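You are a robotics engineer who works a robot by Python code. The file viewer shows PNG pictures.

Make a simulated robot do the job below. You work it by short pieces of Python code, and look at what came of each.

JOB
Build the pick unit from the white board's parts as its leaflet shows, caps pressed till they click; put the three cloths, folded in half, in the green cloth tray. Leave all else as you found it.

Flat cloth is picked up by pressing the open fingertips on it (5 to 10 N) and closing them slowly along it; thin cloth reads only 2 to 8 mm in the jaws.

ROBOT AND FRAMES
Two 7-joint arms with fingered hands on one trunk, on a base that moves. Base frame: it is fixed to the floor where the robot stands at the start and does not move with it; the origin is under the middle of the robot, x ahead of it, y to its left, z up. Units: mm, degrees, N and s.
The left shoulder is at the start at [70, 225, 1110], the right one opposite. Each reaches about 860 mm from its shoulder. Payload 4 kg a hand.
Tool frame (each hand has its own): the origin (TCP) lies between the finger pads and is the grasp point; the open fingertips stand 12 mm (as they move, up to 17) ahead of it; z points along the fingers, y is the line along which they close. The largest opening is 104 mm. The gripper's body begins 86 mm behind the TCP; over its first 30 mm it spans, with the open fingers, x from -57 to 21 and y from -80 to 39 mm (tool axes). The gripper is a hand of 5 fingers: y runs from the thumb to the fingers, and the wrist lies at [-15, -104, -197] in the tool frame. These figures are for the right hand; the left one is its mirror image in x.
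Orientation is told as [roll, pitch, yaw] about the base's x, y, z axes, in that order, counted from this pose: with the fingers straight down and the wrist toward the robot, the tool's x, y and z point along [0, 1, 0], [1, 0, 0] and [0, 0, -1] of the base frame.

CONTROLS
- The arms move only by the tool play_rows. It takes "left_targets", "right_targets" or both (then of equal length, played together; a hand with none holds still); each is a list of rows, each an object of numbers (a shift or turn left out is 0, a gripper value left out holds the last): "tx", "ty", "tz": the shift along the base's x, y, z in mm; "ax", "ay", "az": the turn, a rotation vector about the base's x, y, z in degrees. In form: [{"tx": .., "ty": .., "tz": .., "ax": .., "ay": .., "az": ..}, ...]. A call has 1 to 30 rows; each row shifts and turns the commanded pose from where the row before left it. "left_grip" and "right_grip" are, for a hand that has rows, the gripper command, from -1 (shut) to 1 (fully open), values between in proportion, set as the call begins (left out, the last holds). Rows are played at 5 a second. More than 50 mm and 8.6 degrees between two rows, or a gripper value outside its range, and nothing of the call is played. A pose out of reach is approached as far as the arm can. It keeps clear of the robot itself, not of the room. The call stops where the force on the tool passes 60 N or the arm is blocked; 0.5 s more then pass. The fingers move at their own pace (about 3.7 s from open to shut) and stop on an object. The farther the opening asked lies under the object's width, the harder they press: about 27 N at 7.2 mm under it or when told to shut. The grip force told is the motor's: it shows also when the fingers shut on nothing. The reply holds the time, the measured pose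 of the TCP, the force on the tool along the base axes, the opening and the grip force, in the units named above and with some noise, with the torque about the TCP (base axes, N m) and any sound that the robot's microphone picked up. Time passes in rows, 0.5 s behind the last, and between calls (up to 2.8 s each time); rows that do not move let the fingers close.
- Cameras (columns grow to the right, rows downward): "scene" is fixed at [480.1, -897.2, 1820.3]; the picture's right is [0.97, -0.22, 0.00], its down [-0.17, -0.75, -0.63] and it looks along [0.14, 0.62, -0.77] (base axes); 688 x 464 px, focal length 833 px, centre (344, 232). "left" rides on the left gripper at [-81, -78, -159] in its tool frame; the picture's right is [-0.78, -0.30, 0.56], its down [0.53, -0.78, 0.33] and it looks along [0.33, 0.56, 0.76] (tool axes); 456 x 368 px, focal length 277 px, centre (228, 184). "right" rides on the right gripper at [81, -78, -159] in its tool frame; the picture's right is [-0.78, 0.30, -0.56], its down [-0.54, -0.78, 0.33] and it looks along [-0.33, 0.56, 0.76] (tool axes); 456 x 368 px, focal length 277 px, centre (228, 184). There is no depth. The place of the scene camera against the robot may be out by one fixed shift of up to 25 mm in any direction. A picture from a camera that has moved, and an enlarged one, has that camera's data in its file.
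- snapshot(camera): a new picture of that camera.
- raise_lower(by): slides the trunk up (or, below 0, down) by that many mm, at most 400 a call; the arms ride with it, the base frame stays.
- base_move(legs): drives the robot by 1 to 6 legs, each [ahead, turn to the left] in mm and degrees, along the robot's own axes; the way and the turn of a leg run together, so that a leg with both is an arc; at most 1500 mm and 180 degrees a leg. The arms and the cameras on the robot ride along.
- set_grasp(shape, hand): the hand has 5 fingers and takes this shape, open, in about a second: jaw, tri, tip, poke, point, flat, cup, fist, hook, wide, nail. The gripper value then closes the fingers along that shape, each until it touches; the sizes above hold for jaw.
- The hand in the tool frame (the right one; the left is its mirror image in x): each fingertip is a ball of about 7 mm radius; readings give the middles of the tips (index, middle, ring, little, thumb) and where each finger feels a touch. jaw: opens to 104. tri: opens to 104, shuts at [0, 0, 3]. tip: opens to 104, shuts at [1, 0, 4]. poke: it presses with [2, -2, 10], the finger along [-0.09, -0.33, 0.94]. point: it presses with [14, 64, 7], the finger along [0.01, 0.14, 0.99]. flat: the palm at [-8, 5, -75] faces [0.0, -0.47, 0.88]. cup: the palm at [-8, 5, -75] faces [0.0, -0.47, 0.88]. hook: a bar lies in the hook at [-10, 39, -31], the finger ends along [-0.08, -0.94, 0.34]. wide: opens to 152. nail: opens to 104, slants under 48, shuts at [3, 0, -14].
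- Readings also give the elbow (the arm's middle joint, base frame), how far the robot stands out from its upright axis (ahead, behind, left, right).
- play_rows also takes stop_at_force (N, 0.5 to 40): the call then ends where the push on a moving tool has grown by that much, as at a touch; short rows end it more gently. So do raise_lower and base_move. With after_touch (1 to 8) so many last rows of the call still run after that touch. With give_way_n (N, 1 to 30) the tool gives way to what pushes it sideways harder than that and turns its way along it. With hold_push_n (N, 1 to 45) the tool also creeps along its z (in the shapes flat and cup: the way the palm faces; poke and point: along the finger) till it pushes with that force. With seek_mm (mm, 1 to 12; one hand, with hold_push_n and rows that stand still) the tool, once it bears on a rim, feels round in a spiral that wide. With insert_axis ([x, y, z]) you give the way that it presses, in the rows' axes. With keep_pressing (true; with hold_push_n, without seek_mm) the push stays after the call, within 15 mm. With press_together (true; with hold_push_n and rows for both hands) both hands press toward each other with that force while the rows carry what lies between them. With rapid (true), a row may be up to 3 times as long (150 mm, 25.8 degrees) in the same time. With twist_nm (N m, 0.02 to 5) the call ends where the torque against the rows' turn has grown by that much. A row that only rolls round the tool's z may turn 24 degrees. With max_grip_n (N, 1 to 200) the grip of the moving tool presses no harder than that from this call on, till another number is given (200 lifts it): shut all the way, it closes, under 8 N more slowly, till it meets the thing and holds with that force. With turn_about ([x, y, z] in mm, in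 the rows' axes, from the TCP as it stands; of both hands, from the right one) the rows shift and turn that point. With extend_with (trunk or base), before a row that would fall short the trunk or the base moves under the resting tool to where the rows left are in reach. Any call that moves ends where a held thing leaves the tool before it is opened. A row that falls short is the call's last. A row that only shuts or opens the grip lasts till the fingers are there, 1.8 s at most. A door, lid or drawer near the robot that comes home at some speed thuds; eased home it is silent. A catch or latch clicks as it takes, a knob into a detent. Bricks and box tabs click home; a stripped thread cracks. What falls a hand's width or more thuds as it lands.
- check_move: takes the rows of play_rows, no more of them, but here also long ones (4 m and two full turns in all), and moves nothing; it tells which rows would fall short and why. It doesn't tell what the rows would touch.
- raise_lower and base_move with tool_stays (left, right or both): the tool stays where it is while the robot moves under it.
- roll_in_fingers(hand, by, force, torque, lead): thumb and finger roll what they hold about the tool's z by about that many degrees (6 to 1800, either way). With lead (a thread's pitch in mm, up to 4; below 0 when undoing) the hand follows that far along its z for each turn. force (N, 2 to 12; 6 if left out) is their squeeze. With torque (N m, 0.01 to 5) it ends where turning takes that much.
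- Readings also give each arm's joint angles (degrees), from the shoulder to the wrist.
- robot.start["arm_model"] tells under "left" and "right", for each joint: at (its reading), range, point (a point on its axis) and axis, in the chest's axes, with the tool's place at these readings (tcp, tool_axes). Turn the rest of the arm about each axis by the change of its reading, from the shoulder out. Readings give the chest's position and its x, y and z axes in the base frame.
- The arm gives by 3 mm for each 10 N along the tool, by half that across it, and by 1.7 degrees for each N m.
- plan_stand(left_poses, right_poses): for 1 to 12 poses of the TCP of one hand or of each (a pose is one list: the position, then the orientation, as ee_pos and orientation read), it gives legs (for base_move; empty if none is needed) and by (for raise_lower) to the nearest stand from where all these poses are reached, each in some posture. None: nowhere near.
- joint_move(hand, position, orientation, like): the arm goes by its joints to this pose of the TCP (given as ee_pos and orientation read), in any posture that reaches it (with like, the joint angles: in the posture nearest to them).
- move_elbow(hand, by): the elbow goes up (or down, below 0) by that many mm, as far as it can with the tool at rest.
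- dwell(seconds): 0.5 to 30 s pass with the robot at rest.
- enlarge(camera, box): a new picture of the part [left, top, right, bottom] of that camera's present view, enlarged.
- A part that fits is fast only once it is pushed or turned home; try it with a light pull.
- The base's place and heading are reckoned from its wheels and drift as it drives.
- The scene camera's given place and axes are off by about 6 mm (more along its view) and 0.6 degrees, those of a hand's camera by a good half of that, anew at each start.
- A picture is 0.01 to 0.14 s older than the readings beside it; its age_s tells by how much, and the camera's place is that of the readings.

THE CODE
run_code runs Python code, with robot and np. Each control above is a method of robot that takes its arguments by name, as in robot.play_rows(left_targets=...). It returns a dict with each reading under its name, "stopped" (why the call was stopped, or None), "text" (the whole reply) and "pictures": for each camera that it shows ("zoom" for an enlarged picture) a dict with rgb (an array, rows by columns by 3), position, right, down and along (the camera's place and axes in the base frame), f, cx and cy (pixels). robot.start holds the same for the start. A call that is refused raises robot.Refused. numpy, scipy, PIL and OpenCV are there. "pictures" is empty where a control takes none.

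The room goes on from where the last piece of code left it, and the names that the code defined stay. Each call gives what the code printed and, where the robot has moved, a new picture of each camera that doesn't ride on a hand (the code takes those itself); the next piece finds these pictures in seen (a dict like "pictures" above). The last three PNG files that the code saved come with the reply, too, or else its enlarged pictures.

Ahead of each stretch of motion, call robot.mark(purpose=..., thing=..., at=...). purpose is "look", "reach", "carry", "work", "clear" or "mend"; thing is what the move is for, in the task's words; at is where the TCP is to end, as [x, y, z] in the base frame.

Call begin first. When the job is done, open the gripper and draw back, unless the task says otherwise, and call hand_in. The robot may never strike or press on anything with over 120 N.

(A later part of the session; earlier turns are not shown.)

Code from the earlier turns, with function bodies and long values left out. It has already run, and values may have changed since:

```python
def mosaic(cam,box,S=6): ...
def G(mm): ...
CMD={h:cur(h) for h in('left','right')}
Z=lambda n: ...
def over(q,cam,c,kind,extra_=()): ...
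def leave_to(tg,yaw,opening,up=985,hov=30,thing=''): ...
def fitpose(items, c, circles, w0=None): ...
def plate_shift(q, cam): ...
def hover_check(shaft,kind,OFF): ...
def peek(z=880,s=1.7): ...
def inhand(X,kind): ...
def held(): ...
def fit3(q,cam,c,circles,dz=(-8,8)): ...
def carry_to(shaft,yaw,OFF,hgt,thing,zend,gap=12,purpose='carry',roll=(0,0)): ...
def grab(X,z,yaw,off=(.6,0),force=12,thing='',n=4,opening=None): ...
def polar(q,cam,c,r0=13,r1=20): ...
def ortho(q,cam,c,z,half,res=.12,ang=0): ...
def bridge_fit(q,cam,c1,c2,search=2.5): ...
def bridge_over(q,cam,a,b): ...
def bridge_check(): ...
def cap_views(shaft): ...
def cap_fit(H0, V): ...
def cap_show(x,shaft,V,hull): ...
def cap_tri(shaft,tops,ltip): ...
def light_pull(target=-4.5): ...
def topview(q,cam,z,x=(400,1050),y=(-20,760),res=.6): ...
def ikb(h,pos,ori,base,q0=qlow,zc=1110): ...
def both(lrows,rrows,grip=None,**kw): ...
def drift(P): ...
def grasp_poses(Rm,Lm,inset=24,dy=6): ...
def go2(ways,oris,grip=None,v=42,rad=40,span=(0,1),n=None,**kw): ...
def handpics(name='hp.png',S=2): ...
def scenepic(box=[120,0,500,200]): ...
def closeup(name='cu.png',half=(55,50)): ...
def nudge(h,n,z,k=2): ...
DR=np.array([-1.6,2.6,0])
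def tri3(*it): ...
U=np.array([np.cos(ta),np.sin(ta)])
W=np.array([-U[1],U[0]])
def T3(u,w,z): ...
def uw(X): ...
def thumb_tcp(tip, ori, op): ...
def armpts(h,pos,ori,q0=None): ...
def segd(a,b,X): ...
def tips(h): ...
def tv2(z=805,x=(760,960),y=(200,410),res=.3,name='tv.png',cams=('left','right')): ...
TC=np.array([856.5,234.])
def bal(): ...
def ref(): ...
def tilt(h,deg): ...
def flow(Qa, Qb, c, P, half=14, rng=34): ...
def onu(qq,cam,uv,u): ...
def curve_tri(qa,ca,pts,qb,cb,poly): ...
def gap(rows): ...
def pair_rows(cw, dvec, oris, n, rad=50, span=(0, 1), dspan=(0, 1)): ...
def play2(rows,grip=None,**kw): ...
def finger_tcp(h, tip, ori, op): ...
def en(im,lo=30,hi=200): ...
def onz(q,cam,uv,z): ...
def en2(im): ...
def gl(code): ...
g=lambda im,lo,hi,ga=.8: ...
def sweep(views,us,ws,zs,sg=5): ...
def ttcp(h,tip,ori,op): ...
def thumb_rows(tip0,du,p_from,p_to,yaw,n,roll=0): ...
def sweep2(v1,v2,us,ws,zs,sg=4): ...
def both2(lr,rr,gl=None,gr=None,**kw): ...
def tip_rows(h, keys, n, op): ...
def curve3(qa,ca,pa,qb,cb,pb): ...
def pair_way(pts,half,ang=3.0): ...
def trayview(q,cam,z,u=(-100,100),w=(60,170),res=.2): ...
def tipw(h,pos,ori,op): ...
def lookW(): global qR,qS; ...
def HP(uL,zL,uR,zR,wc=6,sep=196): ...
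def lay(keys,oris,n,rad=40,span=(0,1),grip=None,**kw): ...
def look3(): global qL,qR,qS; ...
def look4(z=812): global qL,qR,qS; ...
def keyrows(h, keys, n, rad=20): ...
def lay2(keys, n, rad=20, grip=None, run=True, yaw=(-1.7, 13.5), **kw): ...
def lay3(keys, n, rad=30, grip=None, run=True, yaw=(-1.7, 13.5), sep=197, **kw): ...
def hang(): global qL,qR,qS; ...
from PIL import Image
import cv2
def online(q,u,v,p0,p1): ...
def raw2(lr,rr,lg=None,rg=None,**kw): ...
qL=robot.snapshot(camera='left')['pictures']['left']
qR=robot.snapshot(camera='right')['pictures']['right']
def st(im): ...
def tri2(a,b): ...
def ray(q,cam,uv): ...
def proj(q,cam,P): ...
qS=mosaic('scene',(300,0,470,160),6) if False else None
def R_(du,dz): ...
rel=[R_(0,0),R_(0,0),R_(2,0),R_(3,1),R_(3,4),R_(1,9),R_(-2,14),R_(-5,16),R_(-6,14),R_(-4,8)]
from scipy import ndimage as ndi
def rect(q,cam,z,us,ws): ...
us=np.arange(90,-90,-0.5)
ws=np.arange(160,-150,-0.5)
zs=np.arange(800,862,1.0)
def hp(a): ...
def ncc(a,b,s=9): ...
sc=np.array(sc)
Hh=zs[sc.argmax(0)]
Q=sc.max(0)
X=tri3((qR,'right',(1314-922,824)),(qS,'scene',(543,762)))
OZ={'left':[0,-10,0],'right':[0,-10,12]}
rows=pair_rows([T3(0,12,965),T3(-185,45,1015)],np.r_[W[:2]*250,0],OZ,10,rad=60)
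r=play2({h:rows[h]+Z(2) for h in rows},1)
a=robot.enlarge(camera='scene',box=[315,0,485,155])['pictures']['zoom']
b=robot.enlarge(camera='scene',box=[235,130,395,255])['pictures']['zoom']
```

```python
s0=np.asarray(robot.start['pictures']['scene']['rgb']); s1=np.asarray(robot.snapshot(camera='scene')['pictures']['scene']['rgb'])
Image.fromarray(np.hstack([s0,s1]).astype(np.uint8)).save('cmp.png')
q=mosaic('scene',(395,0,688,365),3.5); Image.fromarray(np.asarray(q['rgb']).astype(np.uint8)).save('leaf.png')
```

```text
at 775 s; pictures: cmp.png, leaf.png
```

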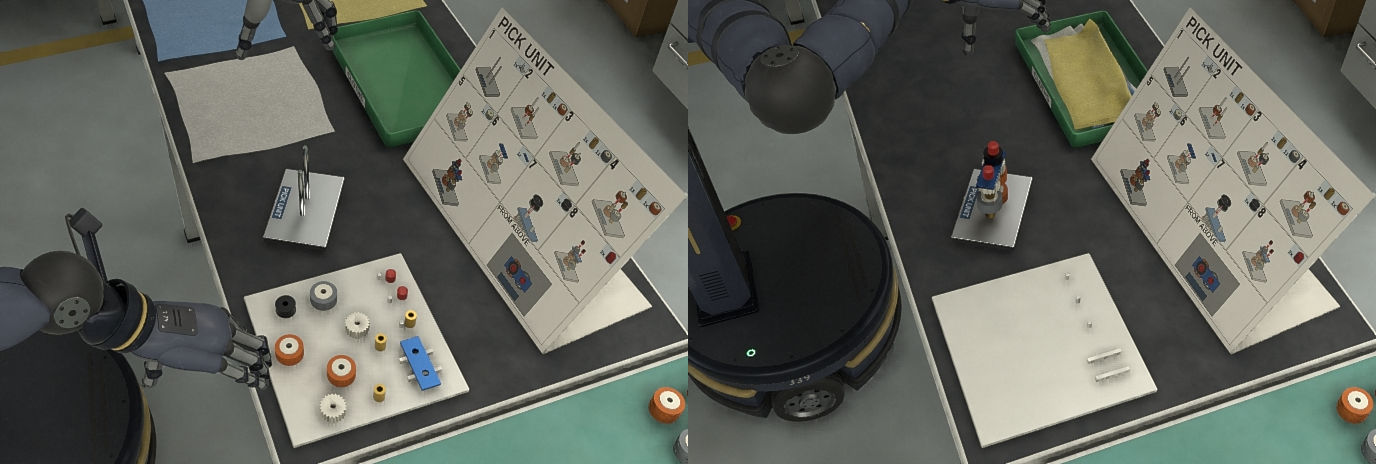

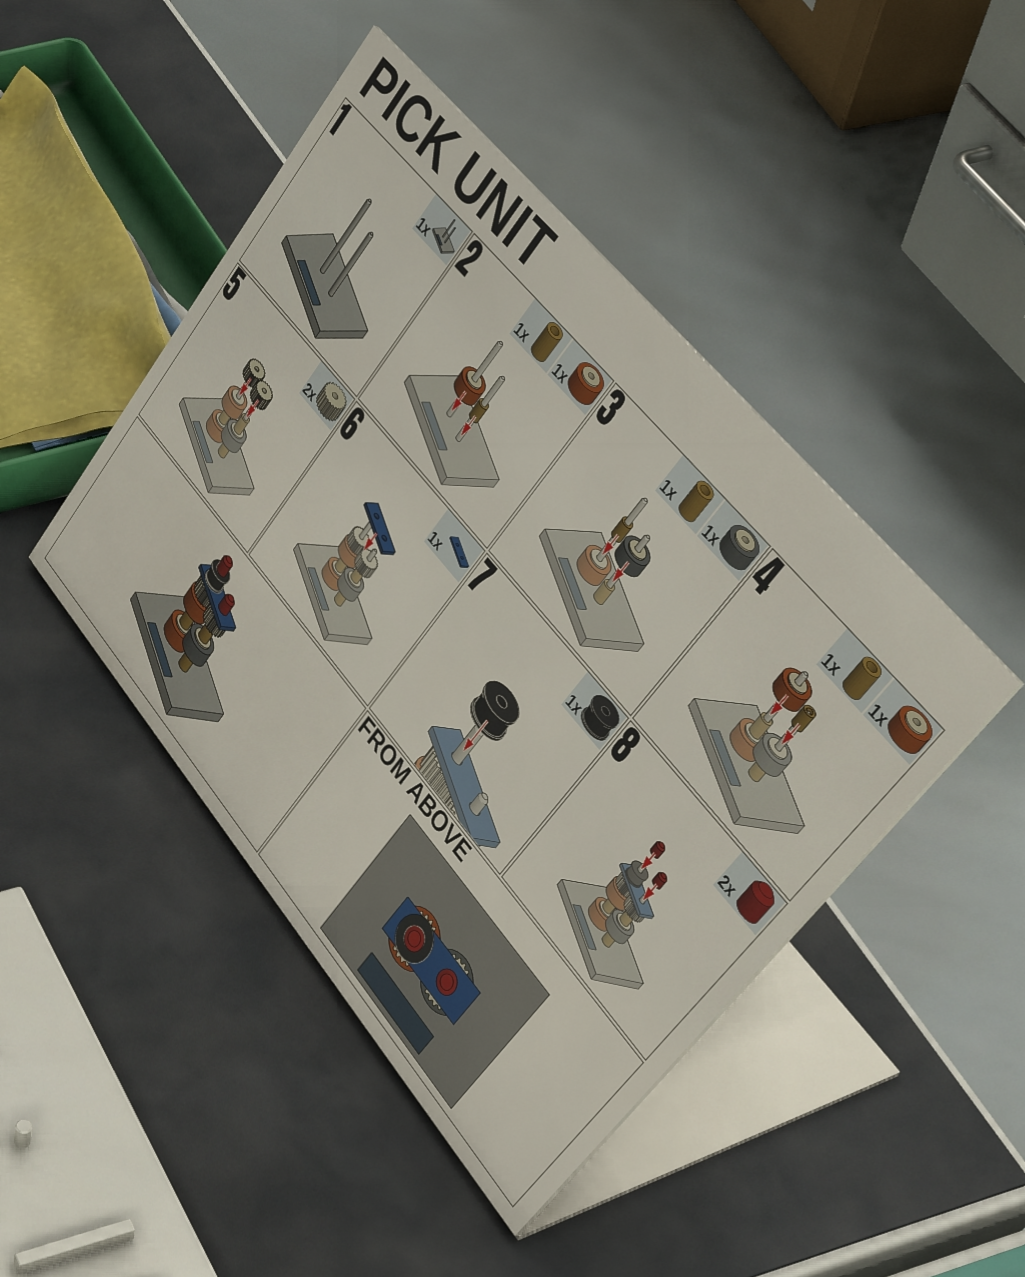

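Request:
hand_in()

```text
Handed in.
```

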